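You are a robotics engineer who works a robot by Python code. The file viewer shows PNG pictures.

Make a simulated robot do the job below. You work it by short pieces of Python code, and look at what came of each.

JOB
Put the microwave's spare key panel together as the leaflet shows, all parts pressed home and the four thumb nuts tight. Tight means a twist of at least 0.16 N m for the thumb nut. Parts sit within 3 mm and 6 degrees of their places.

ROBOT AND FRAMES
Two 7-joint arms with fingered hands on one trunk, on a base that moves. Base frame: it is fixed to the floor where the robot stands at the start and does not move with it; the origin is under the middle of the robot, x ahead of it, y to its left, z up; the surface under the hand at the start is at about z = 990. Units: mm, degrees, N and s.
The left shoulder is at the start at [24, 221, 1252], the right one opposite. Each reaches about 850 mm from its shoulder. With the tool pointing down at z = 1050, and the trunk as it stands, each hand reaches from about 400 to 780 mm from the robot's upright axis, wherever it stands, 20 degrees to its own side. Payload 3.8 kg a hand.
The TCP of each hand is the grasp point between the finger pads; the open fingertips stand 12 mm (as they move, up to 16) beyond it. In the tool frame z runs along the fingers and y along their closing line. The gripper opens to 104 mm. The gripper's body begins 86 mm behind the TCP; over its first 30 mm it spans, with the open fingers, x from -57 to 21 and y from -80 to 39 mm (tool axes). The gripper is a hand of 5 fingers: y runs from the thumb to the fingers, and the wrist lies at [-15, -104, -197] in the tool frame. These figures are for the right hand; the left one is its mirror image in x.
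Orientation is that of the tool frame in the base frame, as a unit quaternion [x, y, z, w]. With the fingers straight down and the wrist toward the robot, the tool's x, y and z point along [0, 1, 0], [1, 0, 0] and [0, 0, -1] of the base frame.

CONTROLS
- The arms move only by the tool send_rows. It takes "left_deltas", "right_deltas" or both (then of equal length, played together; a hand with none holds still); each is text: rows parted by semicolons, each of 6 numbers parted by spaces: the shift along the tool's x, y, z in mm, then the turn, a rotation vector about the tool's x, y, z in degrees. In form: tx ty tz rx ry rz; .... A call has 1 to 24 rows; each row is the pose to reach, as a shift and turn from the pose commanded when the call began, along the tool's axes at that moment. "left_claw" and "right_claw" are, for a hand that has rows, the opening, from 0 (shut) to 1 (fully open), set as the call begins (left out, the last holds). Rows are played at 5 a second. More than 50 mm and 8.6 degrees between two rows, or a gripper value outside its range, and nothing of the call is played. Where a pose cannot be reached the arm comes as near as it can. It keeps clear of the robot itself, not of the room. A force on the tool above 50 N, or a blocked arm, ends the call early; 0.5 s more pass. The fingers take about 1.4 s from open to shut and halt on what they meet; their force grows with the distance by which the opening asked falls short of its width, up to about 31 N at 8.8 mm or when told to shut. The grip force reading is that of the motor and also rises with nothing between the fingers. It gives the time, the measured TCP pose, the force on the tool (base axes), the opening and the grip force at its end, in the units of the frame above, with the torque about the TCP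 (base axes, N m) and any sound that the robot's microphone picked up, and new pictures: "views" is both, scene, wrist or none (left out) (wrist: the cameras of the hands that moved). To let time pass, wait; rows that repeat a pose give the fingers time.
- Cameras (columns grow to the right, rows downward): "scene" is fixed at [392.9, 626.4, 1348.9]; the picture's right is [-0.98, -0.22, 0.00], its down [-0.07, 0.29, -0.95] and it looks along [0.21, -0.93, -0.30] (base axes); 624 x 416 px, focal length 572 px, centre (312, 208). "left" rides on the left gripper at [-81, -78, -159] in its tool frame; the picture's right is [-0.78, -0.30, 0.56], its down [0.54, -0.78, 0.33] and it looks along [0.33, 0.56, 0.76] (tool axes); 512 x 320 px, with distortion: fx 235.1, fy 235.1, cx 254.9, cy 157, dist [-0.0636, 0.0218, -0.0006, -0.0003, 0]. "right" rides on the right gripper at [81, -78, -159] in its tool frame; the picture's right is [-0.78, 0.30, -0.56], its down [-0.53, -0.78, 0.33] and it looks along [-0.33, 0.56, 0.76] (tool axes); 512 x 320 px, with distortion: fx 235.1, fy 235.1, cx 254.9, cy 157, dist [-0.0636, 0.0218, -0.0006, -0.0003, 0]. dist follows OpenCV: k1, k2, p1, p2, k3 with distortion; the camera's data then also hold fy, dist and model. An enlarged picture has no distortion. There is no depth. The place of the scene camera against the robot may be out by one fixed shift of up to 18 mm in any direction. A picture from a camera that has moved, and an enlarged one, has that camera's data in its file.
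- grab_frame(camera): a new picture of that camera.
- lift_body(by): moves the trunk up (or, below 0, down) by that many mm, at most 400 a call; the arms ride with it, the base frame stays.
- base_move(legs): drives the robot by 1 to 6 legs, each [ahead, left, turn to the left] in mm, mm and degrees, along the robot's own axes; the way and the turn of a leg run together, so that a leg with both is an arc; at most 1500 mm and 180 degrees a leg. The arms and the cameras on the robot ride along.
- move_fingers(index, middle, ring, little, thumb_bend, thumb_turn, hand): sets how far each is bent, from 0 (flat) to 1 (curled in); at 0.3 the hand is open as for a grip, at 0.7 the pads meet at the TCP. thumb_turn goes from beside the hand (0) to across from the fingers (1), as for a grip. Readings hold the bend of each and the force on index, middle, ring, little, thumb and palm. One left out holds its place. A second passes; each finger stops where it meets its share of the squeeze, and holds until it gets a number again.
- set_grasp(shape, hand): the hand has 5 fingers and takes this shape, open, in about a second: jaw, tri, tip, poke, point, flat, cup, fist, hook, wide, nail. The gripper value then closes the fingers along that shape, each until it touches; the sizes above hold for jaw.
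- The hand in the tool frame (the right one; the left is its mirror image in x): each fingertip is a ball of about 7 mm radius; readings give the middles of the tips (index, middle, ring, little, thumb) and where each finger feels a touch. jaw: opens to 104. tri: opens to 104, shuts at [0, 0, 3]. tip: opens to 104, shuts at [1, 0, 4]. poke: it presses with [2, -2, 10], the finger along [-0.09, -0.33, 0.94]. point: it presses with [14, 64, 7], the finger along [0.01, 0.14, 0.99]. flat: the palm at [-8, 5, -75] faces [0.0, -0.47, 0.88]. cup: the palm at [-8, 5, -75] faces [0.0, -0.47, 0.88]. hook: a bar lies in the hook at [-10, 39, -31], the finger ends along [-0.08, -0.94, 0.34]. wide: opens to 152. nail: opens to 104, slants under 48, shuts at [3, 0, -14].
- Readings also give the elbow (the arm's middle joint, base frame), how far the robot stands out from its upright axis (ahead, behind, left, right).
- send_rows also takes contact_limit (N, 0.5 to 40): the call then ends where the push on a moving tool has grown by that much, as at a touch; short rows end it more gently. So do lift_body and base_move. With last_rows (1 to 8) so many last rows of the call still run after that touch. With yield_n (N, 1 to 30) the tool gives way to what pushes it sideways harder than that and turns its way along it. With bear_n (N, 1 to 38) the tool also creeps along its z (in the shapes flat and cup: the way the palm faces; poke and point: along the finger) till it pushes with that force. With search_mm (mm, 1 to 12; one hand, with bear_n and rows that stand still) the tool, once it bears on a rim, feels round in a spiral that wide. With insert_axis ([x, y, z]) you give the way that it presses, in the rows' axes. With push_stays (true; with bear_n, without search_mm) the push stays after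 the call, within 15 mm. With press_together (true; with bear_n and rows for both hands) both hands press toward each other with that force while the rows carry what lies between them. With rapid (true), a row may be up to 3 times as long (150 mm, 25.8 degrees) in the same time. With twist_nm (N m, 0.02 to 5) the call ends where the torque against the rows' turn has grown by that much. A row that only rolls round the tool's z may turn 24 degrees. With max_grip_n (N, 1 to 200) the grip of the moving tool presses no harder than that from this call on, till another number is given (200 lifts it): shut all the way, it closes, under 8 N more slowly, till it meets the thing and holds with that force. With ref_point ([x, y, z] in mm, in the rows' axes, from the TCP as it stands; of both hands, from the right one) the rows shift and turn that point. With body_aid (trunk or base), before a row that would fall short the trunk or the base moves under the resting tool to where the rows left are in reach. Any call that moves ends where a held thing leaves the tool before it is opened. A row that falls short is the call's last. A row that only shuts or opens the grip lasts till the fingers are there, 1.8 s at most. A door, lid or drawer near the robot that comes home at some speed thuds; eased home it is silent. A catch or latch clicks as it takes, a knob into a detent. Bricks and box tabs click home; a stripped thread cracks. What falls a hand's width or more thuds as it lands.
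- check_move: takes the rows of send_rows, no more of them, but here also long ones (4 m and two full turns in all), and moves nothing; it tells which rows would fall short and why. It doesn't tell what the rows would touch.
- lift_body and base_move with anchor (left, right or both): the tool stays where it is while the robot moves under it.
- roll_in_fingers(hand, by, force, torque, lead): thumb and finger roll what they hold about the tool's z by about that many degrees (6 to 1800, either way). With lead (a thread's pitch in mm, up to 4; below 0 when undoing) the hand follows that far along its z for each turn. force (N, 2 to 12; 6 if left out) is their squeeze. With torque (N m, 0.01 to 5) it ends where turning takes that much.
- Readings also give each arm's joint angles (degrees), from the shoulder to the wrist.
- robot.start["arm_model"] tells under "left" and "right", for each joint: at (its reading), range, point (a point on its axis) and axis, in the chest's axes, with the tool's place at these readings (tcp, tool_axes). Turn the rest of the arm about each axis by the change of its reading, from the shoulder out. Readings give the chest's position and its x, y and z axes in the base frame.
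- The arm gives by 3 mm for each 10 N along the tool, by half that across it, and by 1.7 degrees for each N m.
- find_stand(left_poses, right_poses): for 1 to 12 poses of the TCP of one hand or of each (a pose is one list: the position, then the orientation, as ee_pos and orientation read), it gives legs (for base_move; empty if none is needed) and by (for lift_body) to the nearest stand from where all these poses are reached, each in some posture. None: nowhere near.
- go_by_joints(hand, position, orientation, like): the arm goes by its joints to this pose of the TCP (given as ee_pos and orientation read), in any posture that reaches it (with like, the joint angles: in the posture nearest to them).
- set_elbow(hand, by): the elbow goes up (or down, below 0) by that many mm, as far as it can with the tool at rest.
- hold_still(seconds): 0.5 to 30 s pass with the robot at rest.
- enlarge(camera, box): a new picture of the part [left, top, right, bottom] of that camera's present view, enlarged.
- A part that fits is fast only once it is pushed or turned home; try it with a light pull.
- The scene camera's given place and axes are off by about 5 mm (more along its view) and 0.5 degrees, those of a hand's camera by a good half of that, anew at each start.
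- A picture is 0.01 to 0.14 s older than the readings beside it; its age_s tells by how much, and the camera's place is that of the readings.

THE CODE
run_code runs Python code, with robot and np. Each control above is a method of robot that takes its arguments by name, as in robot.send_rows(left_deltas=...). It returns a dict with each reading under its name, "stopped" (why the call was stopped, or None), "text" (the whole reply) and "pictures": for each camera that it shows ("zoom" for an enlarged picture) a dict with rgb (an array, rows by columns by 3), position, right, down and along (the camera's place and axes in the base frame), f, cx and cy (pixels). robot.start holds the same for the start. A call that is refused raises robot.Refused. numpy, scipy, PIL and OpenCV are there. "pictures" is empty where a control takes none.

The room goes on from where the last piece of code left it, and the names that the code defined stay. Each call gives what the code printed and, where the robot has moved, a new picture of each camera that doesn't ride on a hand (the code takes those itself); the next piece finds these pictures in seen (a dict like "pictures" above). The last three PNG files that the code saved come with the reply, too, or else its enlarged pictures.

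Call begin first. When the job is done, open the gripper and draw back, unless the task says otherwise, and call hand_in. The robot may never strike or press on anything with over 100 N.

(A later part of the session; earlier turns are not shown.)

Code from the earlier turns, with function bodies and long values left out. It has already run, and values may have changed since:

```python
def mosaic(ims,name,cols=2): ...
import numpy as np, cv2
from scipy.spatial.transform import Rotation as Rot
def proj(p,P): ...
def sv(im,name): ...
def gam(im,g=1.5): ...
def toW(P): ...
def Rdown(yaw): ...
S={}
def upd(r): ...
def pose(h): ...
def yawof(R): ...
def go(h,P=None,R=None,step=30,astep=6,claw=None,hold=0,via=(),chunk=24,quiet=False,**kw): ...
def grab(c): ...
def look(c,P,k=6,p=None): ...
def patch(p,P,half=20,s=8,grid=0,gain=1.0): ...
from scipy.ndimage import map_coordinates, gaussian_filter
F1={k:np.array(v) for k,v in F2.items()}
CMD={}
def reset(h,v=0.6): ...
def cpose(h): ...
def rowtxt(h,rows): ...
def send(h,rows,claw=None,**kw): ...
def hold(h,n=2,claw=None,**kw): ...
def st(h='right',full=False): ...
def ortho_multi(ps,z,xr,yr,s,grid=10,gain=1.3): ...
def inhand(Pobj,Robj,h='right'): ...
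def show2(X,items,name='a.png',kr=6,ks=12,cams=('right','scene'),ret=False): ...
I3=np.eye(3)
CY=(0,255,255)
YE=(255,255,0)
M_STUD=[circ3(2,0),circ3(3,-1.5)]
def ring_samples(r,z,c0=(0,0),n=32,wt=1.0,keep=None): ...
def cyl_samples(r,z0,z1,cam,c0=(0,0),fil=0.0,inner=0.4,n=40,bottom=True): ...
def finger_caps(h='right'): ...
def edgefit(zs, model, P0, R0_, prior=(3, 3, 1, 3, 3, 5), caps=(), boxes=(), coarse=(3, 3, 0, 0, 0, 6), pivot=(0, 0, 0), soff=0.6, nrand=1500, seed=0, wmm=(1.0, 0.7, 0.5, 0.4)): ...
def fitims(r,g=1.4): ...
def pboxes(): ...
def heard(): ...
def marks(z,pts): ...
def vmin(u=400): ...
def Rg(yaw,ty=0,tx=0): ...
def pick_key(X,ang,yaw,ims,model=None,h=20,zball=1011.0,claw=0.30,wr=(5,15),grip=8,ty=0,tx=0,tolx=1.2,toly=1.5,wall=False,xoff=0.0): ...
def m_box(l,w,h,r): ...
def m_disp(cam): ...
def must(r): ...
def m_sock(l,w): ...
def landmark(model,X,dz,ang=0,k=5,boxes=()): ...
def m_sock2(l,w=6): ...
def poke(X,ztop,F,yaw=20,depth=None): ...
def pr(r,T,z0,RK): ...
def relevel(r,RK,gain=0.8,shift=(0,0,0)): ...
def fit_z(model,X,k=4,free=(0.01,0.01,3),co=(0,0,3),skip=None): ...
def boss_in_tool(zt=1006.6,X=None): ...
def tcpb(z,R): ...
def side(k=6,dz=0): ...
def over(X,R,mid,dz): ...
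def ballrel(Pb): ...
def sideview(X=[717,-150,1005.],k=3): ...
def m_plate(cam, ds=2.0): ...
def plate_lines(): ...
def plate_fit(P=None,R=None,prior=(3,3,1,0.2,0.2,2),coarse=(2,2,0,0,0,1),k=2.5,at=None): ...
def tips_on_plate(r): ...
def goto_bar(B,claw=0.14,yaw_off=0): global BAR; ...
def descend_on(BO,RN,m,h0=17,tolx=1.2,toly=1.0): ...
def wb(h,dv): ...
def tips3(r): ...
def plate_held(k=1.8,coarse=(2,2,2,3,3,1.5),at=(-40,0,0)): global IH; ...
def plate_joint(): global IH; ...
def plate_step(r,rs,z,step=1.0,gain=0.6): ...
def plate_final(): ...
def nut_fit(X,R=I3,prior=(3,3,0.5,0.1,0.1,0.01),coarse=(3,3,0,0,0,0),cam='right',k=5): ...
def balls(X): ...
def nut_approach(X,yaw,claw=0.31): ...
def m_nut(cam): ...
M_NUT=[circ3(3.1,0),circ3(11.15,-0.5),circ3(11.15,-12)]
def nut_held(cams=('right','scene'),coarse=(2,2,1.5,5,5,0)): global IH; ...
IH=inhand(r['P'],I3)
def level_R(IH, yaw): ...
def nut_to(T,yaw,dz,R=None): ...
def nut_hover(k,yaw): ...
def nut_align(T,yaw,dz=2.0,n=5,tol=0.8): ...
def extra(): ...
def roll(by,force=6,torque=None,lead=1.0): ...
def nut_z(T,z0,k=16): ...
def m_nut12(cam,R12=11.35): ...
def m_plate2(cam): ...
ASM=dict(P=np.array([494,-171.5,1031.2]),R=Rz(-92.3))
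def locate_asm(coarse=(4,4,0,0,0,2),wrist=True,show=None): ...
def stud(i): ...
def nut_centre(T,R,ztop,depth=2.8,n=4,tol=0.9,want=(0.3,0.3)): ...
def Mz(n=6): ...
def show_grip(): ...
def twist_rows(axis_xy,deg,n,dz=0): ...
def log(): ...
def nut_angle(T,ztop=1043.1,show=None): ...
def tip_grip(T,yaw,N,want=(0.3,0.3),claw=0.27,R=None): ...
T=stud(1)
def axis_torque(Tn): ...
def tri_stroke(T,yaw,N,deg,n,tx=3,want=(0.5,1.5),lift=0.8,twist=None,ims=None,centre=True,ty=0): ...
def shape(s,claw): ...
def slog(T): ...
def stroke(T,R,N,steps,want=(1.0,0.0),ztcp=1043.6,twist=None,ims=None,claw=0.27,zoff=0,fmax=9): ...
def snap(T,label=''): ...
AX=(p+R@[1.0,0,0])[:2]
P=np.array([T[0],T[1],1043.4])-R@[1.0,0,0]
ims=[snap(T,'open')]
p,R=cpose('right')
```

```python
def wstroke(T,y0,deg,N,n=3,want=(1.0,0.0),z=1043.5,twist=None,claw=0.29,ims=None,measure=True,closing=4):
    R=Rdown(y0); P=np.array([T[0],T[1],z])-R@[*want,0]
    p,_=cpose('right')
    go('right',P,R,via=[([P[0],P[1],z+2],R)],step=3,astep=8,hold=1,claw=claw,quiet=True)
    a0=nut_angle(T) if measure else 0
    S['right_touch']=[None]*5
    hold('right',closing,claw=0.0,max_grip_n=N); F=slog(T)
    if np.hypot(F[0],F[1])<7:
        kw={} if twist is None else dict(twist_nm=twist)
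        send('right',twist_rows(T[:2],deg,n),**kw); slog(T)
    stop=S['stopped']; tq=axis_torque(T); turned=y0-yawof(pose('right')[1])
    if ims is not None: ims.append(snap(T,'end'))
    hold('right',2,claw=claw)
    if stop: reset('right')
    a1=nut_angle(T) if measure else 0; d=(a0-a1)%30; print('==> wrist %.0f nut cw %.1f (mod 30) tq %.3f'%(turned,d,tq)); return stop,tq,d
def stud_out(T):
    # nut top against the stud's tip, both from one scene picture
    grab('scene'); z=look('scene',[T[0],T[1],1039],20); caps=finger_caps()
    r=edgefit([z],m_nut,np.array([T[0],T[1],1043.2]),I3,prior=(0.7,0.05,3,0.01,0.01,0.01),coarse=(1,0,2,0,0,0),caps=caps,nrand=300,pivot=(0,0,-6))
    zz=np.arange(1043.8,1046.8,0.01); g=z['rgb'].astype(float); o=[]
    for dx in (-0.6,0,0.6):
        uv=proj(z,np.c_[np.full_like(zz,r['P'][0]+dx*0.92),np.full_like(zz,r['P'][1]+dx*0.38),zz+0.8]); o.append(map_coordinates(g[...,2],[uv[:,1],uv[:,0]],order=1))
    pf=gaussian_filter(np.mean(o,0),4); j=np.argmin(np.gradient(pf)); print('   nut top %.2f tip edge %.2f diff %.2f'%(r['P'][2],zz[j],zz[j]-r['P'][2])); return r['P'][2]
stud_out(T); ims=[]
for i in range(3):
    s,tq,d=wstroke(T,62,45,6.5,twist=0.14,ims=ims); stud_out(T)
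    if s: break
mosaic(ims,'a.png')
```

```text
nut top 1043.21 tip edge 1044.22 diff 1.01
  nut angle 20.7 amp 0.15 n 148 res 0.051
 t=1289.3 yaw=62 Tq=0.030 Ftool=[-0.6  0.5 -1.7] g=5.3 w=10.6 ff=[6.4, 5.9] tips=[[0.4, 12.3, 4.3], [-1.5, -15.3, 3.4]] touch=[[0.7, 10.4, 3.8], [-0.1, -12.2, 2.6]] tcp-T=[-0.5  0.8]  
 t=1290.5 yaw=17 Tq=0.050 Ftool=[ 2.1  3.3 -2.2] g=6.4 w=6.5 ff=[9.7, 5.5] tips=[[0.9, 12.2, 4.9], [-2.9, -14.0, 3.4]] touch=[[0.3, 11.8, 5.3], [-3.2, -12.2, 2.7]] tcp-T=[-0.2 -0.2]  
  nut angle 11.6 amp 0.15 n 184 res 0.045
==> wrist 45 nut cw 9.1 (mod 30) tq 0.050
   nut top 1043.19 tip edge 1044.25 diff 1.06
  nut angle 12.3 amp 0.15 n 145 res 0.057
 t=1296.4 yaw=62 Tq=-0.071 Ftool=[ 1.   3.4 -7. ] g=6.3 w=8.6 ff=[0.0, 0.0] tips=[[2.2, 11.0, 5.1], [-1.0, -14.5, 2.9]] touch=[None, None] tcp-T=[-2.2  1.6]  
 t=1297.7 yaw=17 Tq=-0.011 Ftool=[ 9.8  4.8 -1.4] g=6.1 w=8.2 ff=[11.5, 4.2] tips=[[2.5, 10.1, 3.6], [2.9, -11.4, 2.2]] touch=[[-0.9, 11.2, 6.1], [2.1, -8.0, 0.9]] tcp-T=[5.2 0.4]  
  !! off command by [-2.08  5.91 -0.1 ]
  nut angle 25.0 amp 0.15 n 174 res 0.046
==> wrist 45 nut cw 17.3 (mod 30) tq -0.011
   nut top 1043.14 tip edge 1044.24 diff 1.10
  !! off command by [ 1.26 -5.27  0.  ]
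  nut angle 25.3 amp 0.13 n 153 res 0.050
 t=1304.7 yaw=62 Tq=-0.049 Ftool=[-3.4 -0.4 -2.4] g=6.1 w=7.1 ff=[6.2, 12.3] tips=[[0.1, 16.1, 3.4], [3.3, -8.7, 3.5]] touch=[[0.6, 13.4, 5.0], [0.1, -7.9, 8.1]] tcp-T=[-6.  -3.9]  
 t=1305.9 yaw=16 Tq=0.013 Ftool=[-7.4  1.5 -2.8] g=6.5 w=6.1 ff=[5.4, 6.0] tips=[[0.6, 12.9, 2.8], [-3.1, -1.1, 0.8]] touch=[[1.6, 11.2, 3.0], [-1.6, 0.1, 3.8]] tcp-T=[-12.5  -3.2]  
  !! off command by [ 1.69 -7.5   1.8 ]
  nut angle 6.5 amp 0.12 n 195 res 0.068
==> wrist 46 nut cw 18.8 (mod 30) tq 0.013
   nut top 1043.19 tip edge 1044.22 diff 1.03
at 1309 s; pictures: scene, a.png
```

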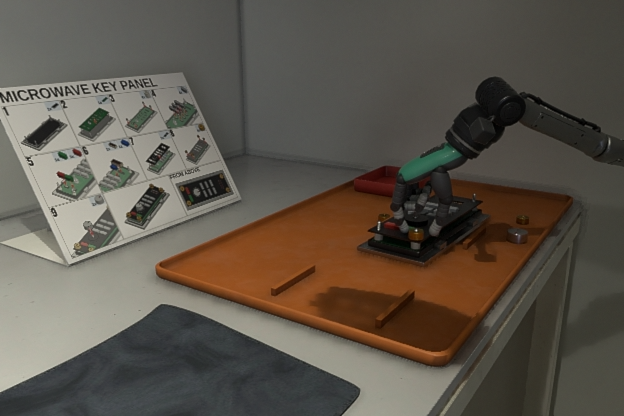

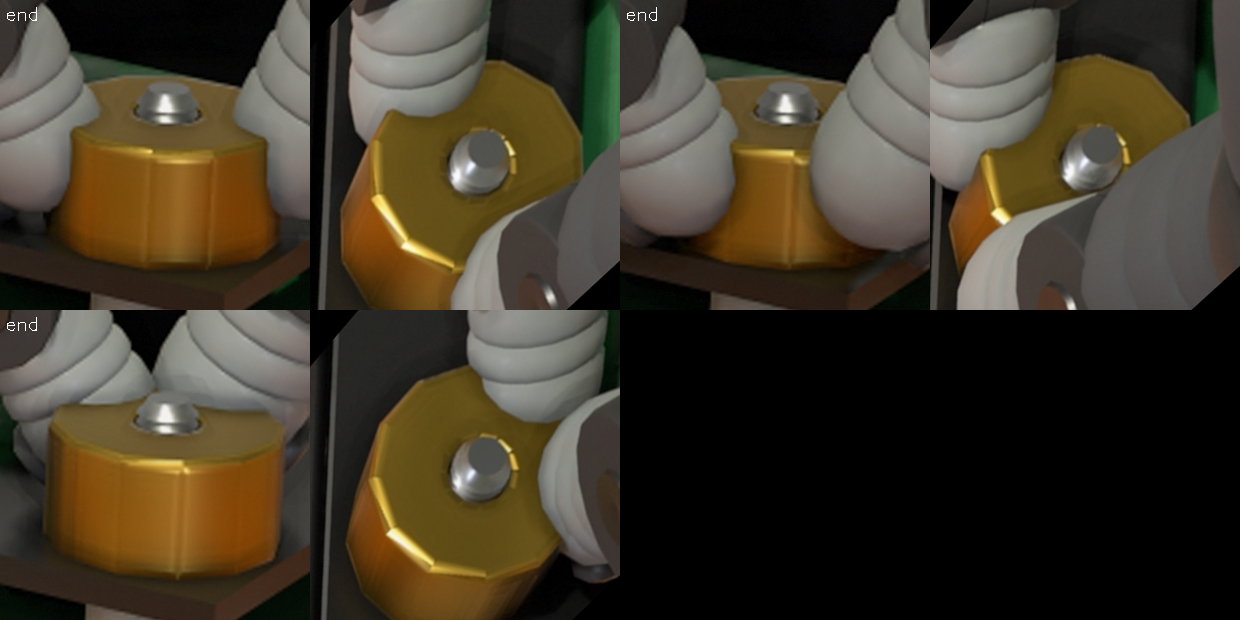

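```python
def sendx(rows,claw=None,**kw):
    # like send, but keeps the commanded pose whatever the arm's give
    h='right'; a={h+'_deltas':rowtxt(h,rows)}
    if claw is not None: a[h+'_claw']=float(claw)
    a.update(kw); p0,R0_=cpose(h); S['right_touch']=[None]*5; r=upd(robot.send_rows(**a)); c=CMD[h]
    c['p'],c['R']=rows[-1][0].copy(),rows[-1][1].copy()
    if r['stopped']:
        if 'measured one' in r['stopped']: reset(h)
        else:
            p,R=pose(h); pts=[(p0,R0_)]+rows; best=None
            for (a_,Ra),(b_,Rb) in zip(pts[:-1],pts[1:]):
                for t in np.linspace(0,1,21):
                    Rt=Ra@Rot.from_rotvec(t*Rot.from_matrix(Ra.T@Rb).as_rotvec()).as_matrix(); pt=a_+t*(b_-a_)
                    e=np.degrees(Rot.from_matrix(Rt.T@R).magnitude())**2+((pt-p)**2).sum()*0.3
                    if best is None or e<best[0]: best=(e,pt,Rt)
            c['p'],c['R']=best[1],best[2]; c['v']=c['v']+0.3
    return r
def holdx(n,claw=None,**kw): return sendx([cpose('right')]*n,claw,**kw)
def slog(T,f=(0,4)):
    p,R=pose('right'); pc,Rc=cpose('right'); F=R.T@toW(S['right_contact_force']); dr=np.degrees(Rot.from_matrix(Rc.T@R).as_rotvec())
    print(' t=%.1f yaw=%.0f Tq=%.3f Ft=%s g=%.1f w=%.1f ff=%s tips=%s touch=%s give=%s %s %s %s'%(S['time_s'],yawof(R),axis_torque(T),F.round(1),S['right_gripper_force'],S['right_gripper_width'],[S['right_finger forces'][i] for i in f],[S['right_fingertips'][i] for i in f],[S['right_touch'][i] for i in f],(R.T@(p-pc)).round(1),dr.round(1),S['stopped'] or '',heard() or ''))
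    return F
def refresh(z=1066):
    # two free moves to get the commanded pose right again
    p,R=cpose('right'); sendx([(np.array([p[0],p[1],p[2]+6]),R),(np.array([p[0],p[1],p[2]+14]),R),(np.array([p[0],p[1],max(z,p[2]+14)]),R)]); reset('right')
    p,R=cpose('right'); go('right',p+[0,0,3],R,hold=1,quiet=True)
refresh(); shape('nail',0.30); print(S['right_fingertips'])
locate_asm(wrist=False,coarse=(2,2,0,0,0,1)); T=stud(1); print(T)
def centre_on(T,R,m,zball,n=5,want=(0,0)):
    # m: ball midpoint in the tool frame; bring it over the nut's axis at height zball
    P=np.array([T[0],T[1],zball])-R@(m+[want[0],want[1],0])
    p,_=cpose('right')
    if p[2]>P[2]+12: go('right',P+[0,0,10],R,step=6,astep=8,quiet=True)
    go('right',P+[0,0,2],R,step=2,astep=8,hold=0,contact_limit=4,quiet=True)
    for i in range(n):
        send('right',[(P+[0,0,1.2],R),(P,R),(P,R)],contact_limit=3)
        r=nut_fit([T[0],T[1],1043.2],prior=(3,3,1.0,0.1,0.1,0.01)); p1,R1=pose('right'); mm=p1+R1@m; d=r['P']-mm; t=R1.T@(d*[1,1,0]); e=t[:2]-want
        print('   nut off the balls',t[:2].round(1),'ball z %.1f'%mm[2],S['stopped'] or '')
        if abs(e[0])<0.8 and abs(e[1])<1.5: break
        P=P+0.3*(R@[e[0],e[1],0])*[1,1,0]
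    return r
mN=np.array([2.0,-0.5,-14.5]); R=Rdown(52)
centre_on(T,R,mN,1040.8); ims=[snap(T,'open')]; nut_angle(T)
for N in (6,12,18):
    holdx(4,claw=0.0,max_grip_n=N); F=slog(T); ims.append(snap(T,'%d N'%N))
    if np.hypot(F[0],F[1])>6: break
mosaic(ims,'a.png')
```

```text
[[2.1, 23.1, -13.6], [-8.2, -4.5, -48.8], [-25.4, -6.3, -55.4], [-37.5, -9.0, -62.2], [1.8, -23.7, -14.7]]
scene P=[ 496.19 -172.48 1031.21] rot=[-92.5  -0.    0. ] inl=0.94 n=440 rms=0.08 off=[0. 0. 0.]
[ 468.42  -50.32 1045.2 ]
   nut off the balls [ 0.7 -0.4] ball z 1041.3 
  nut angle 6.3 amp 0.16 n 167 res 0.071
 t=1319.5 yaw=52 Tq=0.006 Ft=[-0.2 -2.  -1.4] g=6.3 w=17.1 ff=[6.9, 8.6] tips=[[3.7, 14.9, -13.3], [1.9, -17.5, -15.0]] touch=[[2.7, 11.5, -12.1], [1.5, -11.8, -13.9]] give=[-0.2 -0.6 -0.8] [ 0.1 -0.   0.2]  
 t=1320.4 yaw=52 Tq=0.007 Ft=[-2.1 -1.6 -1.5] g=12.3 w=16.7 ff=[10.9, 13.1] tips=[[3.7, 14.9, -13.3], [2.8, -18.1, -13.7]] touch=[[2.1, 11.4, -10.7], [2.2, -11.6, -10.7]] give=[-0.6 -0.7 -0.8] [ 0.1 -0.   0.2]  
 t=1321.3 yaw=52 Tq=-0.076 Ft=[-3.4 -1.8 -2.7] g=18.5 w=15.7 ff=[16.0, 18.5] tips=[[5.8, 15.2, -13.1], [2.8, -18.1, -13.7]] touch=[[4.2, 10.6, -8.8], [2.1, -12.6, -10.5]] give=[-0.8 -0.  -0.7] [-0.   0.   0.1]
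at 1321 s; pictures: scene, a.png
```

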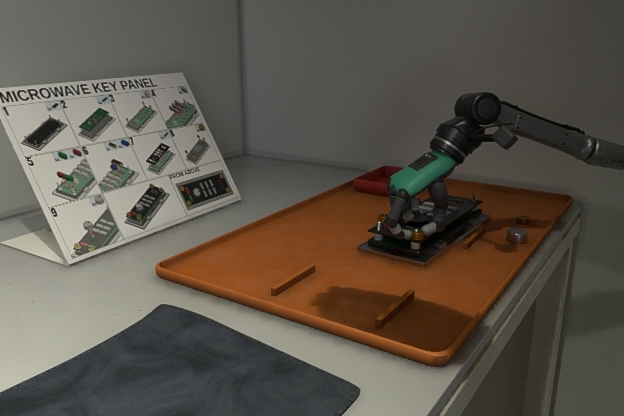

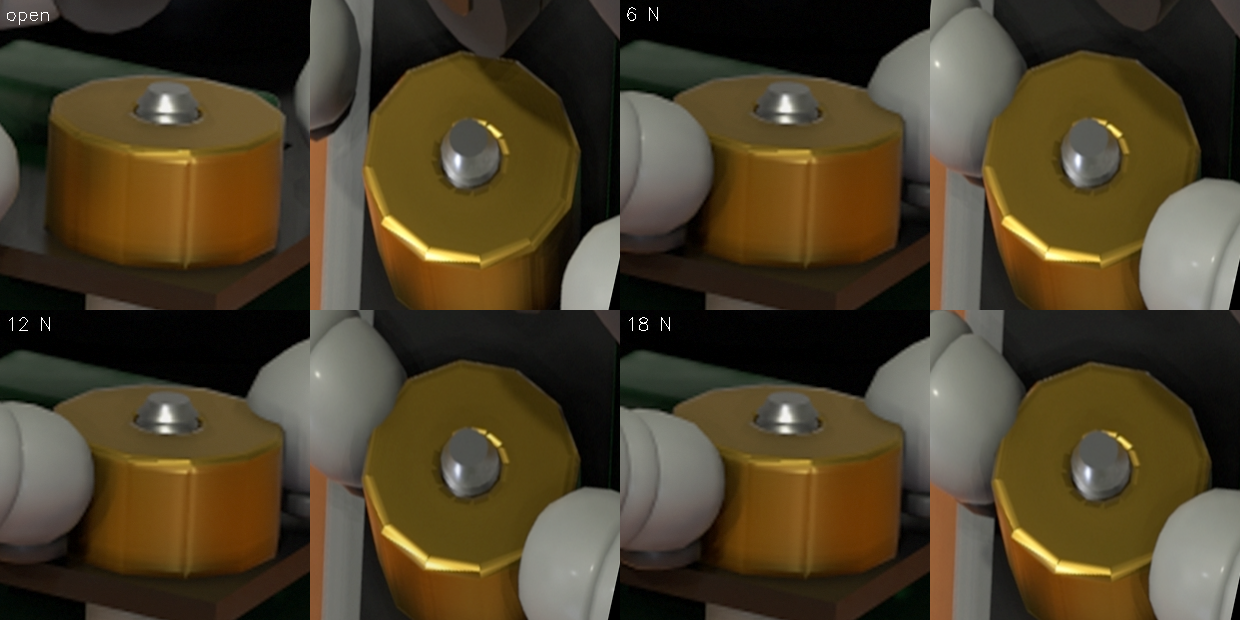

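```python
ims=[]; p,R=cpose('right'); AX=(p+R@[2.7,-1.0,0])[:2]
for i in range(6):
    sendx(twist_rows(AX,6,2)); F=slog(T); ims.append(snap(T,'%d'%(6*i+6)))
    if np.hypot(F[0],F[1])>9 or axis_torque(T)>0.24 or S['stopped']: break
mosaic(ims,'a.png')
```

```text
t=1322.0 yaw=46 Tq=-0.005 Ft=[-1.6 -2.4 -1.1] g=18.2 w=15.4 ff=[15.3, 17.7] tips=[[5.8, 15.2, -13.1], [2.1, -17.0, -15.2]] touch=[[4.3, 10.9, -8.5], [1.1, -11.6, -10.7]] give=[ 0.  -0.1 -1.2] [-0.1  0.2 -0.3]  
 t=1322.9 yaw=40 Tq=0.154 Ft=[-0.2 -3.5 -3.9] g=18.1 w=15.3 ff=[16.7, 19.9] tips=[[5.8, 15.2, -13.1], [0.1, -17.1, -15.1]] touch=[[2.7, 11.0, -8.7], [-0.4, -12.5, -11.3]] give=[ 0.5 -0.1 -1. ] [-0.4  0.4 -0.1]  
 t=1323.8 yaw=35 Tq=0.238 Ft=[-1.3 -0.9 -2.9] g=18.4 w=15.2 ff=[19.6, 20.2] tips=[[6.4, 14.9, -12.8], [0.1, -17.1, -15.1]] touch=[[2.7, 10.8, -8.1], [0.6, -12.3, -12.8]] give=[ 1.8  0.8 -0.5] [-0.2  0.2 -0.7]  
 t=1324.6 yaw=29 Tq=0.182 Ft=[ 2.2 -0.2 -2. ] g=18.1 w=15.1 ff=[17.5, 15.0] tips=[[6.0, 15.3, -12.9], [5.5, -17.3, -15.5]] touch=[[1.8, 10.7, -8.5], [2.9, -11.7, -7.7]] give=[ 2.7  0.9 -0.6] [-0.1  0.3 -0.6]  
 t=1325.3 yaw=22 Tq=0.059 Ft=[ 5.5  4.2 -1.4] g=18.2 w=14.1 ff=[18.5, 13.2] tips=[[5.6, 13.9, -12.7], [8.4, -16.7, -15.2]] touch=[[2.2, 10.2, -7.2], [5.6, -11.3, -9.0]] give=[ 3.9  0.8 -0.7] [-0.3  0.3 -0.5]  
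 t=1326.0 yaw=16 Tq=0.179 Ft=[ 5.7  1.3 -3.3] g=17.7 w=14.0 ff=[21.2, 17.2] tips=[[5.6, 13.9, -12.7], [6.4, -16.3, -15.1]] touch=[[1.9, 9.8, -7.0], [2.5, -11.0, -8.0]] give=[ 5.1  0.3 -0.9] [-0.4  0.3 -0.5]
at 1326 s; pictures: scene, a.png
```

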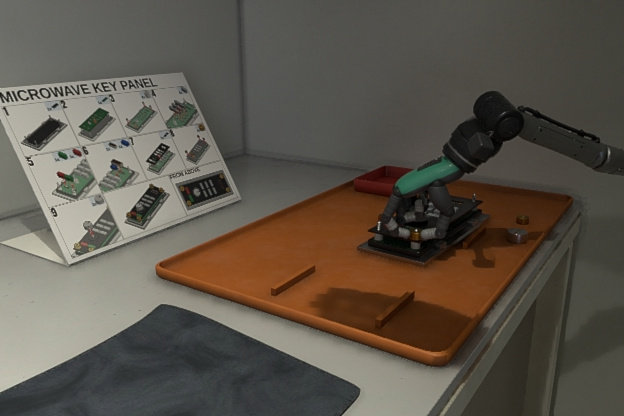

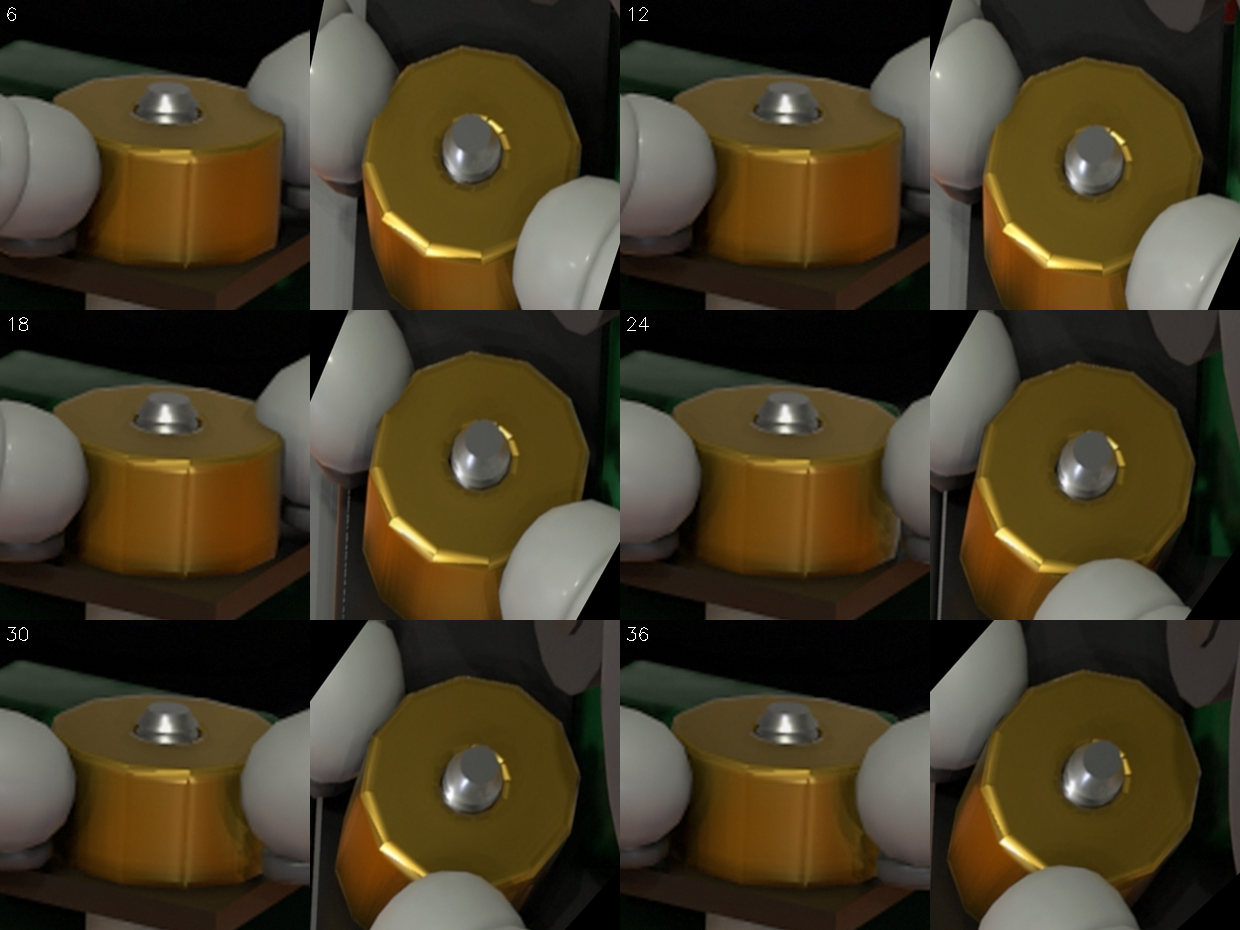

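```python
holdx(4,claw=0.32); slog(T); refresh(1050)
go('right',[T[0],T[1],1052],Rdown(45),step=6,astep=8,hold=1,quiet=True)
ims=[snap(T,'after')]; A1=nut_angle(T); stud_out(T); locate_asm(wrist=False,coarse=(2,2,0,0,0,1)); print(A1-(ASM['yaw']+90))
mosaic(ims,'a.png')
```

```text
t=1328.8 yaw=16 Tq=-0.007 Ft=[-0.2 -1.1 -0.3] g=0.1 w=33.5 ff=[0.0, 0.0] tips=[[1.2, 23.6, -13.7], [2.6, -24.3, -14.9]] touch=[None, None] give=[ 5.3  0.6 -0.6] [-0.3  0.3 -0.5]  
  nut angle 5.7 amp 0.15 n 166 res 0.050
   nut top 1043.12 tip edge 1044.12 diff 1.00
scene P=[ 496.11 -172.48 1031.21] rot=[-92.5  -0.    0. ] inl=0.91 n=403 rms=0.08 off=[0. 0. 0.]
8.23864276788133
at 1332 s; pictures: scene, a.png
```

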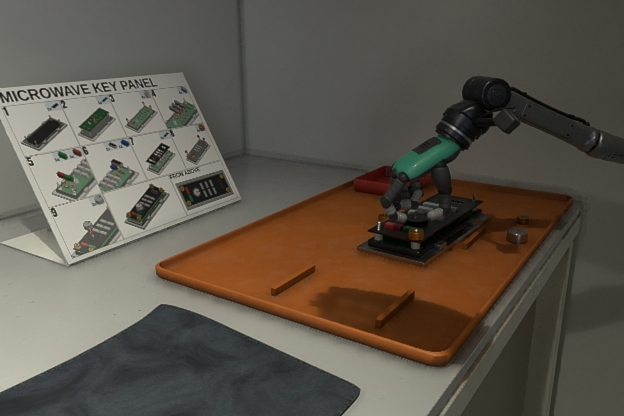

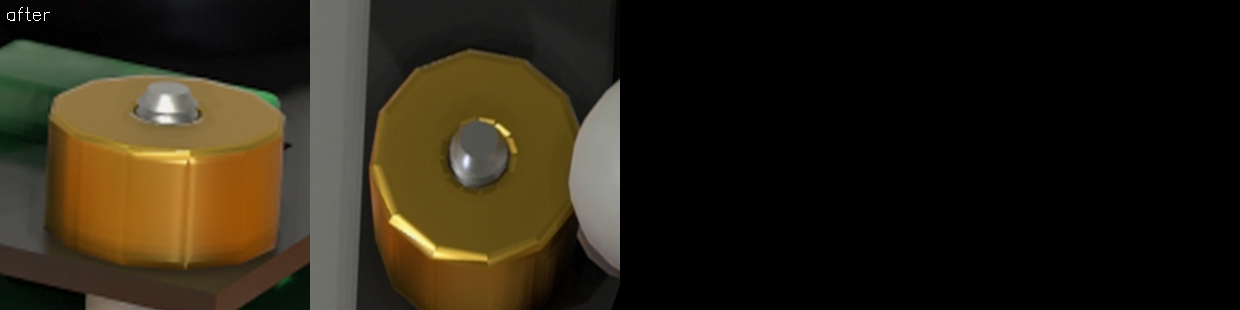

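```python
shape('tip',0.31)
go('right',[T[0],T[1],1100],Rdown(45),step=20,quiet=True)
go('right',[520,-370,1130],Rdown(15),step=30,hold=2); print(vmin())
zr=grab('right'); zs=grab('scene')
a=gam(ortho_multi([zr],1006.4,(330,680),(-460,-200),3,grid=20),1.3)
b=gam(ortho_multi([zs],1006.4,(330,680),(-460,-200),3,grid=20),1.5)
sv(np.hstack([a,b]),'a.png')
```

```text
r t=1339 p=[ 517.7 -370.8 1126.5] (-cmd [-1.1 -0.4 -1.7]) yaw=14.7 z=[0. 0.] F=[ 0.4 -0.   0.1] M=[ 0.01  0.01 -0.02] w=32.7 g=0.0 elb=[ 120. -388. 1194.] stop=None
-452.92791195672646
at 1339 s; pictures: scene, a.png
```

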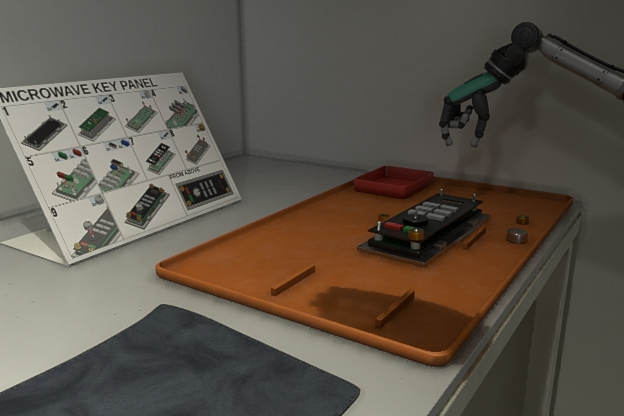

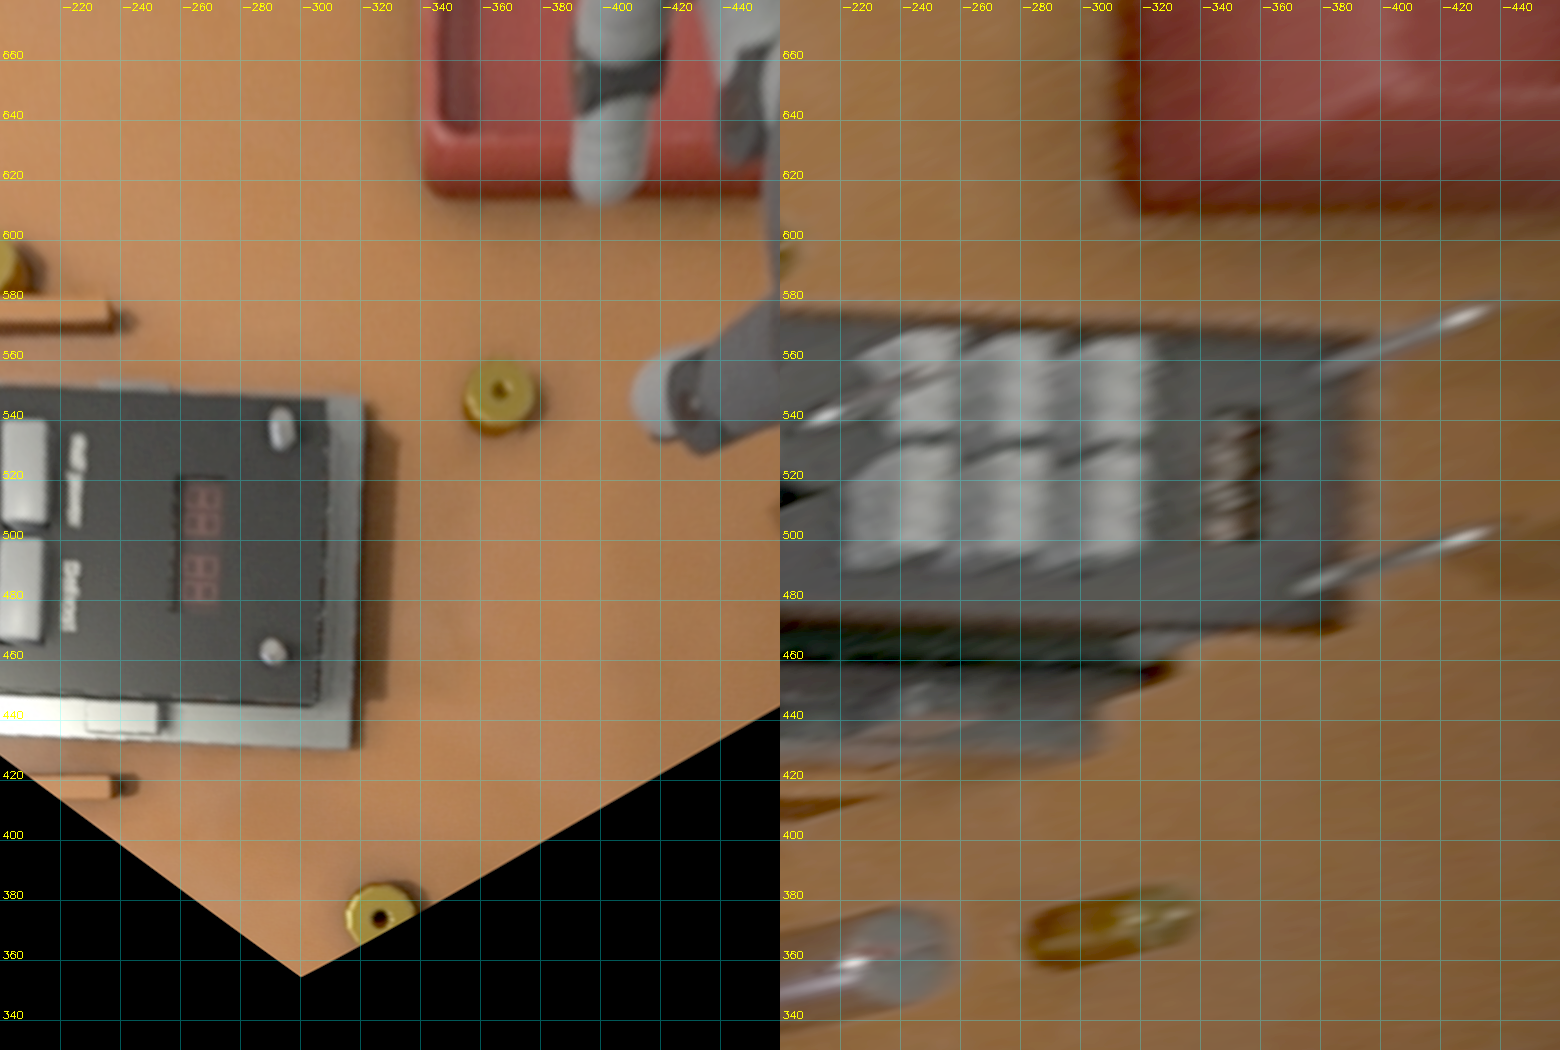

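```python
def nut_pick(X,yaw):
    global IH
    r=nut_approach(X,yaw)
    a,b=balls(r['P']); assert max(a[2],b[2])<-1.8,(a,b)
    hold('right',6,claw=0.0,max_grip_n=6); st('right',True)
    assert 15<S['right_gripper_width']<25
    r=nut_fit(r['P']); IH=inhand(r['P'],I3)
    p,R=cpose('right'); must(go('right',p+[0,0,12],None,step=4,hold=1,quiet=True)); r=nut_held(cams=('right',)); return r
r=nut_pick((549,-366.5),30); ims=fitims(r)
def stud_check(i):
    # the stud's tip as the hand camera sees it
    X=stud(i); grab('right'); z=look('right',X,6)
    def m(cam): return np.vstack([ring_samples(2.0,0,n=20),cyl_samples(3.0,-13.5,-2,cam,fil=0.0,inner=0.0,n=24,bottom=False)])
    return z
F1['n4']=stud(4); T=F1['n4']; print(T)
r=nut_hover('n4',40)
ims+=fitims(r)+show2(T,[(M_NUT,r['P'],r['R'],CY),(M_STUD,T,I3,YE)],ks=14,kr=4,ret=True)[0]; mosaic(ims,'a.png'); print(vmin())
```

```text
P=[ 550.13 -365.95 1006.65] rot=[0. 0. 0.] inl=0.86 n=134 rms=0.12 off=[0. 0. 0.]
  off [-1.6 -1.1 -4.7] inl 0.85
  off [-0.9  0.2 -5. ] inl 0.84
  off [ 0.3  0.4 -4.5] inl 0.88
r t=1348 p=[ 551.3 -364.6 1007. ] (-cmd [0.8 0.8 0. ]) yaw=29.9 z=[0.1 0.2] F=[-0.6 -0.1  2.1] M=[ 0.05 -0.05 -0.05] w=32.8 g=0.0 elb=[ 146. -354. 1166.] stop=stopped in row 13 (right hand): the force on the tool changed by as much as was asked; the commanded pose now lies on the row's line, as far along as the tool got
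   | stopped in row 13 (right hand): the force on the tool changed by as much as was asked; the commanded pose now lies on the row's line, as far along as the tool got
P=[ 548.8  -366.4  1006.66] rot=[0. 0. 0.] inl=0.87 n=126 rms=0.12 off=[0. 0. 0.] idx [ 0.8 25.8  3.2] th [  0.  -21.1   2.6] [[3.2, 25.8, 12.0], None, None, None, None]
r t=1350 p=[ 549.4 -364.2 1007.5] (-cmd [-0.9  1.   0.2]) yaw=29.9 z=[0.1 0.2] F=[0.8 0.3 0.3] M=[0.03 0.01 0.04] w=17.5 g=6.1 elb=[ 152. -353. 1164.] stop=None
   q=[58.2, 49.1, -31.6, 54.3, 77.9, -71.3, -41.2] ff=[7.3, 0.1, 0.0, 0.0, 5.8, 0.0] tips=[[-0.3, 14.6, 3.5], [-9.0, -3.3, -57.8], [-25.2, -6.7, -63.7], [-37.0, -6.1, -70.5], [0.2, -18.0, 2.4]]
P=[ 548.09 -366.08 1017.52] rot=[-0.  -0.  -0.3] inl=0.94 n=81 rms=0.10 off=[0. 0. 0.] t=[-0.8 -1.4  1.6] up=[0.4 0.2] turn=119.9 w 17.5 [5.9, 0.0, 0.0, 0.0, 5.9, 0.0]
[ 523.77 -294.66 1045.2 ]
P=[ 523.92 -295.3  1067.84] rot=[10.2  1.6 -0.2] inl=0.92 n=184 rms=0.11 off=[0.4  0.13 0.15] t=[-1.  -0.5  1.2] up=[-0.2  1.6] turn=119.9 w 17.3 [6.0, 0.0, 0.1, 0.1, 6.0, 0.0]
P=[ 523.26 -294.21 1060.17] rot=[10.   0.2 -0.8] inl=0.94 n=188 rms=0.11 off=[-0.3  -0.01 -0.08] t=[-0.4 -0.3  0.6] up=[0.3 2. ] turn=119.9 w 17.3 [6.0, 0.0, 0.0, 0.0, 6.0, 0.0]
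bottom - tip [-0.5  0.3  3. ]  scene [-0.8  0.3  2.9]
-434.92791195672646
at 1357 s; pictures: scene, a.png
```

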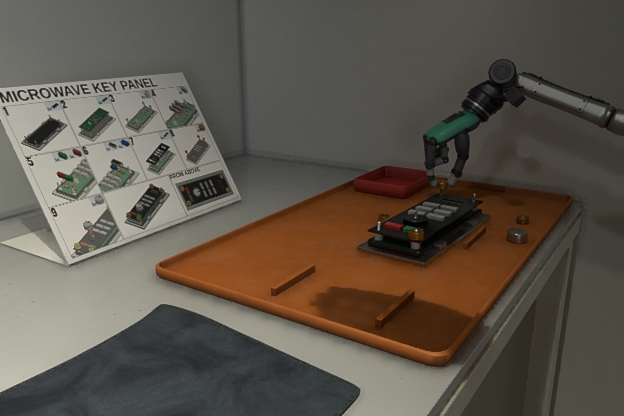

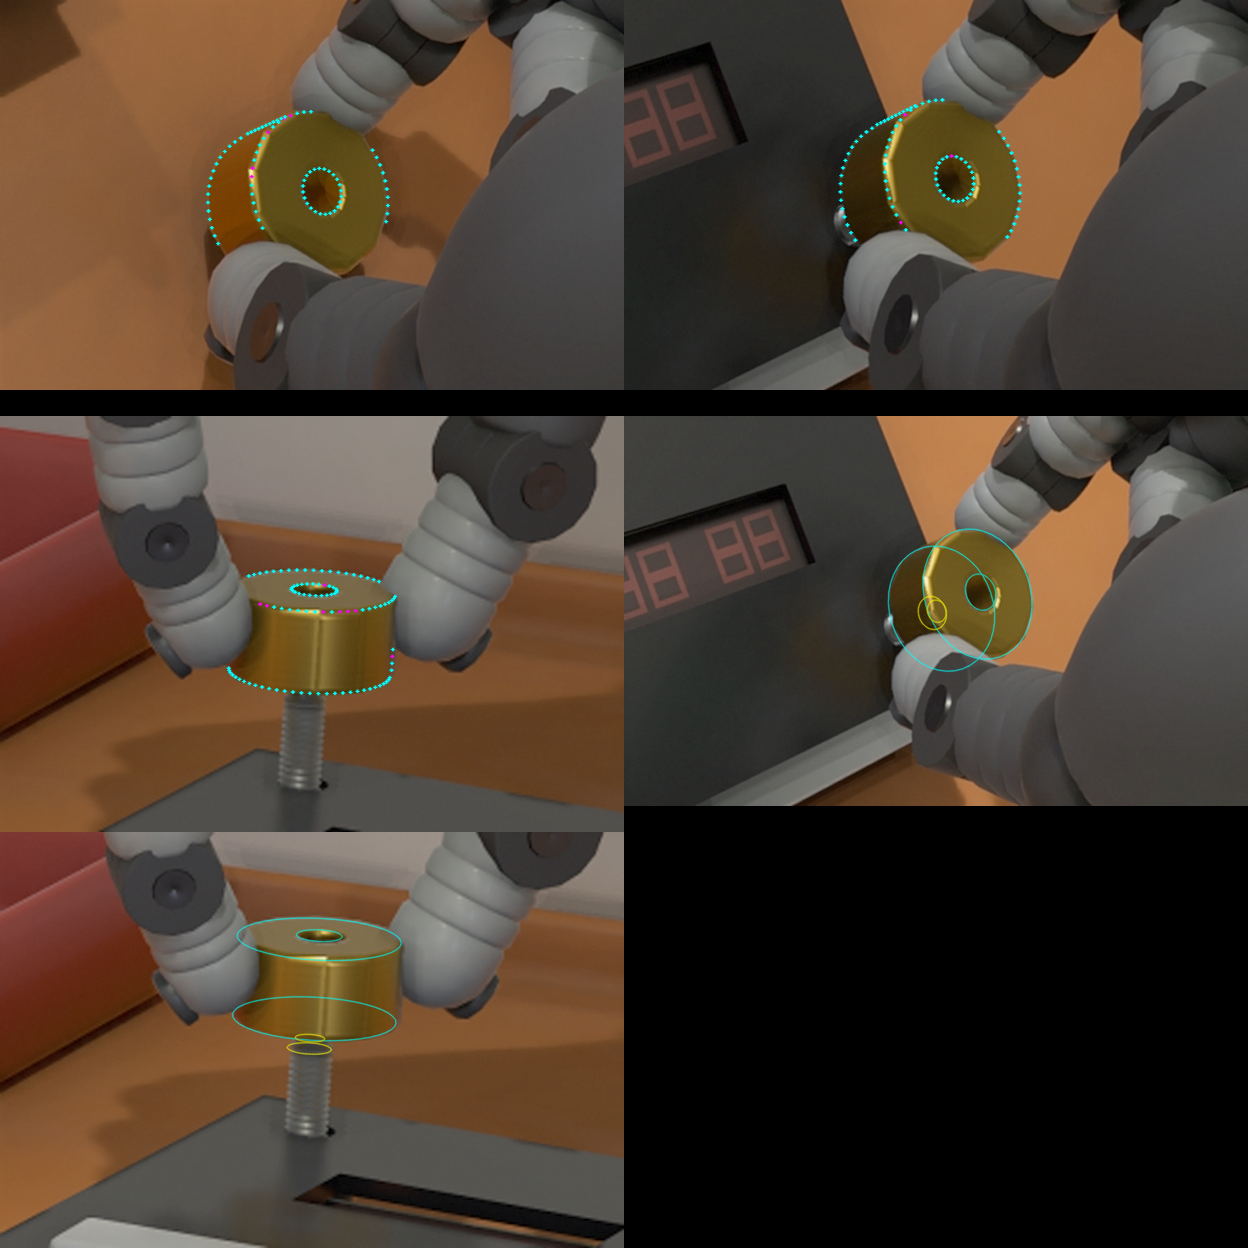

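```python
def nut_lower(T,off=(0,0)):
    p,R=cpose('right'); go('right',p+[off[0],off[1],-8],None,step=0.6,contact_limit=2.0)
    r=nut_held(); Pb=r['P']+r['R']@[0,0,-12]; print((Pb-T).round(1),(Pb+r['x'][6:9]-T).round(1))
    if not S['stopped'] and (Pb-T)[2]<-3.5:
        p,R=cpose('right'); go('right',p+[0,0,-8],None,step=0.6,contact_limit=2.0)
        r=nut_held(); Pb=r['P']+r['R']@[0,0,-12]; print((Pb-T).round(1),(Pb+r['x'][6:9]-T).round(1))
    return r
r=nut_lower(T,(0.3,-0.1)); mosaic(fitims(r),'a.png')
```

```text
r t=1360 p=[ 524.5 -293.2 1052.9] (-cmd [ 0.6  0.4 -0. ]) yaw=39.9 z=[1.3 0.7] F=[-0.2 -1.2 -0.4] M=[ 0.01 -0.02  0.04] w=17.6 g=6.0 elb=[ 133. -367. 1160.] stop=None
P=[ 523.02 -294.52 1052.1 ] rot=[10.  -0.5 -1.4] inl=0.92 n=186 rms=0.11 off=[ 0.73  0.38 -0.13] t=[-0.  -2.   0.8] up=[1.2 1.7] turn=119.9 w 17.6 [6.0, 0.0, 0.0, 0.0, 6.1, 0.1]
[-0.6 -0.1 -5.1] [ 0.1  0.3 -5.2]
r t=1362 p=[ 523.1 -294.4 1049. ] (-cmd [-0.7 -0.8  0. ]) yaw=39.9 z=[1.3 0.7] F=[ 2.2 -1.2  0.9] M=[ 0.   -0.04 -0.01] w=17.6 g=5.9 elb=[ 131. -373. 1158.] stop=stopped in row 10 (right hand): the force on the tool changed by as much as was asked; the commanded pose now lies on the row's line, as far along as the tool got
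   | stopped in row 10 (right hand): the force on the tool changed by as much as was asked; the commanded pose now lies on the row's line, as far along as the tool got
P=[ 523.31 -295.83 1047.1 ] rot=[10.  -0.2 -0.7] inl=0.95 n=189 rms=0.11 off=[ 0.46  0.26 -0.19] t=[-1.2 -0.8  1.9] up=[0.5 1.6] turn=119.9 w 17.6 [6.4, 0.1, 0.0, 0.0, 5.8, 0.0]
[ -0.4  -1.3 -10.1] [  0.1  -1.  -10.3]
at 1362 s; pictures: scene, a.png
```

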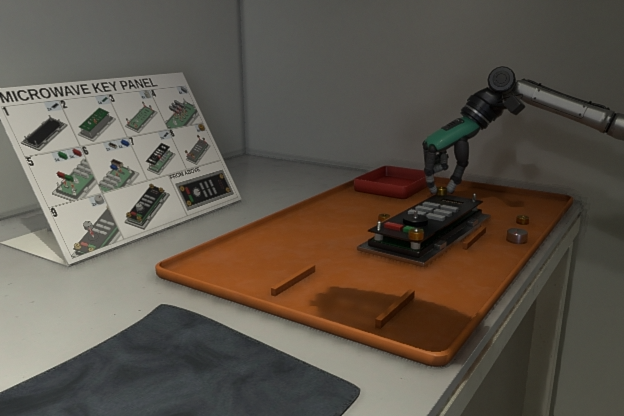

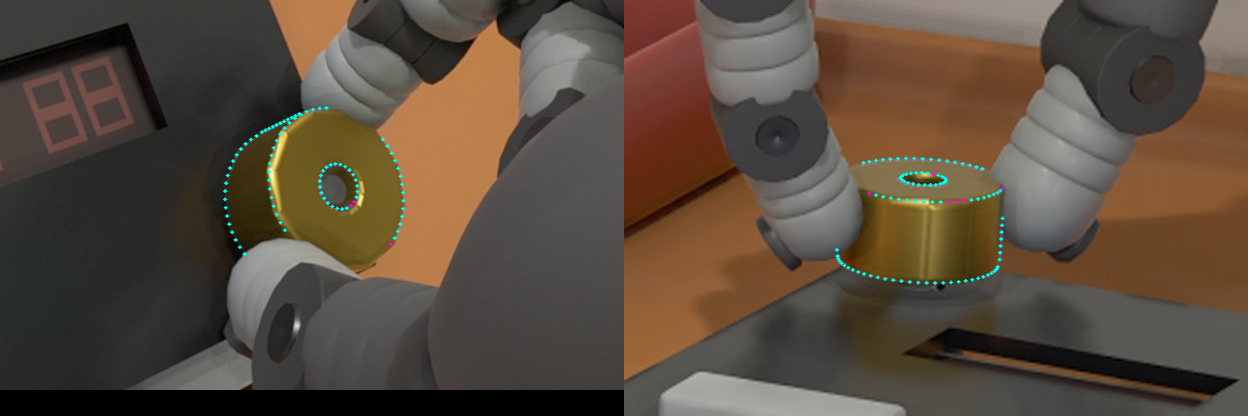

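```python
hold('right',3,claw=0.31); p,R=cpose('right'); go('right',[p[0],p[1],1068],None,step=6,contact_limit=4,quiet=True)
shape('nail',0.30)
ZN=[nut_z(T,1047)['P'][2]]
def centre_on(T,R,m,zball,n=5,want=(0,0),ztop=1043.2):
    P=np.array([T[0],T[1],zball])-R@(m+[want[0],want[1],0])
    p,_=cpose('right')
    if p[2]>P[2]+12: go('right',P+[0,0,10],R,step=6,astep=8,quiet=True)
    go('right',P+[0,0,2],R,step=2,astep=8,hold=0,contact_limit=4,quiet=True)
    for i in range(n):
        send('right',[(P+[0,0,1.2],R),(P,R),(P,R)],contact_limit=3)
        r=nut_fit([T[0],T[1],ztop],prior=(3,3,1.0,0.1,0.1,0.01)); p1,R1=pose('right'); mm=p1+R1@m; d=r['P']-mm; t=R1.T@(d*[1,1,0]); e=t[:2]-want
        print('   nut off the balls',t[:2].round(1),'ball z %.1f'%mm[2],S['stopped'] or '')
        if abs(e[0])<0.8 and abs(e[1])<1.5: break
        P=P+0.3*(R@[e[0],e[1],0])*[1,1,0]
    return r
centre_on(T,Rdown(42),mN,1044.4,ztop=1047,want=(0.5,0)); a0=nut_angle(T,1047); ims=[snap(T,'start')]
r_=roll(360,6,0.12,1.0); ZN.append(nut_z(T,1046)['P'][2]); ims.append(snap(T,'360')); print(ZN)
mosaic(ims,'a.png')
```

```text
nut P=[ 523.42 -294.61 1047.18] rot=[ 0.  -0.3 -0.5] inl=0.88 n=136 rms=0.11 off=[0. 0. 0.]
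   nut off the balls [-1.  -0.9] ball z 1044.2 
   nut off the balls [-0.7 -1.1] ball z 1044.2 
   nut off the balls [2.1 1. ] ball z 1045.3 
   nut off the balls [ 0.2 -2.4] ball z 1043.3 
   nut off the balls [0.9 0.5] ball z 1044.2 
  nut angle 28.0 amp 0.12 n 55 res 0.120
r t=1400 p=[ 524.2 -297.  1028.4] (-cmd [0. 0. 0.]) yaw=42.0 z=[-0.1 -0.3] F=[-1.  -0.3  0. ] M=[ 0.   -0.01 -0.02] w=25.1 g=0.2 elb=[ 137. -363. 1156.] stop=None
   q=[54.1, 51.4, -31.1, 69.7, 81.4, -76.4, -39.9] ff=[0.0, 0.1, 0.0, 0.0, 0.1, 0.1] tips=[[7.8, 20.2, -13.8], [-9.2, -4.0, -52.3], [-25.6, -5.6, -58.9], [-36.9, -6.8, -65.3], [-2.9, -18.7, -14.8]]
   | fingers rolled: 359.0 | strokes: 11
   dt 25.0 {'fingers rolled': 359.0}
nut P=[ 523.42 -294.63 1045.8 ] rot=[ 0.  -0.3 -0.3] inl=0.92 n=113 rms=0.11 off=[0. 0. 0.]
[np.float64(1047.1763430798824), np.float64(1045.7973675668143)]
at 1400 s; pictures: scene, a.png
```

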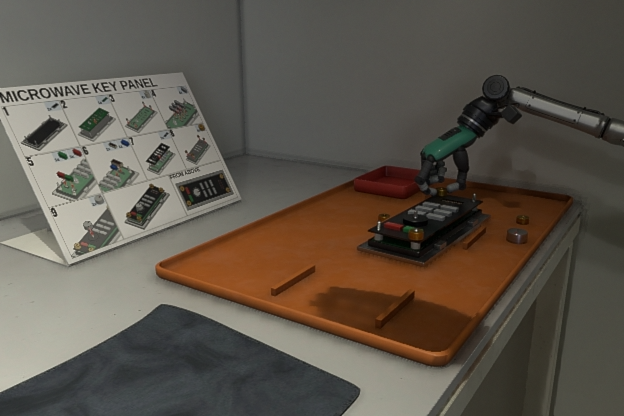

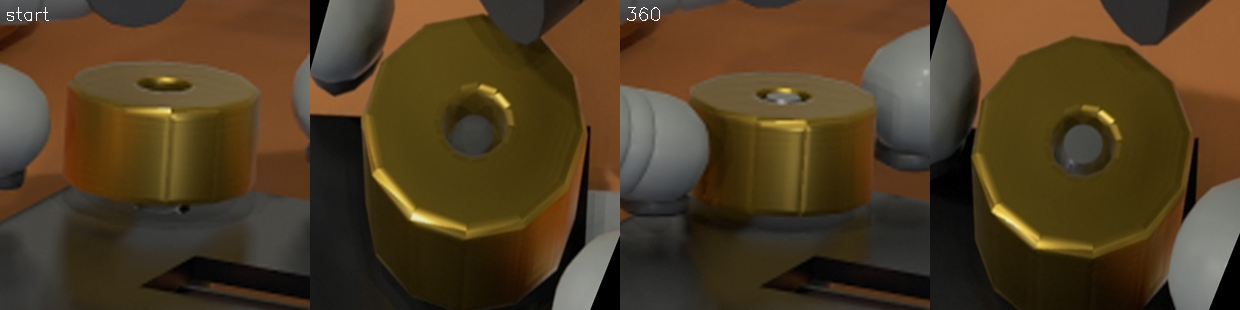

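```python
holdx(2,claw=0.30); centre_on(T,Rdown(42),mN,1043.2,ztop=1045.8,want=(0.5,0))
r_=roll(540,6,0.12,1.3); ZN.append(nut_z(T,1044)['P'][2]); ims=[snap(T,'900')]; print(ZN)
mosaic(ims,'a.png')
```

```text
nut off the balls [ 0.6 -1.7] ball z 1043.1 
   nut off the balls [ 0.1 -1.8] ball z 1042.3 
   nut off the balls [ 1.8 -1.8] ball z 1043.0 
   nut off the balls [2.6 0.1] ball z 1044.3 
   nut off the balls [-1.7 -0.8] ball z 1043.8 
r t=1438 p=[ 523.8 -296.8 1026.1] (-cmd [0. 0. 0.]) yaw=42.1 z=[ 0.1 -0.1] F=[ 0.3  0.  -0.1] M=[-0.02 -0.01  0.01] w=25.2 g=0.0 elb=[ 136. -364. 1155.] stop=None
   q=[53.5, 51.5, -30.7, 70.1, 81.5, -76.1, -39.9] ff=[0.0, 0.0, 0.0, 0.1, 0.0, 0.0] tips=[[8.6, 20.7, -13.1], [-9.1, -3.4, -50.5], [-23.6, -6.5, -58.5], [-35.9, -7.8, -65.7], [-3.3, -18.8, -16.2]]
   | fingers rolled: 538.0 | strokes: 15
   dt 32.5 {'fingers rolled': 538.0}
nut P=[ 523.49 -294.66 1043.82] rot=[-0.   0.1 -0. ] inl=0.82 n=113 rms=0.13 off=[0. 0. 0.]
[np.float64(1047.1763430798824), np.float64(1045.7973675668143), np.float64(1043.8185277409011)]
at 1439 s; pictures: scene, a.png
```

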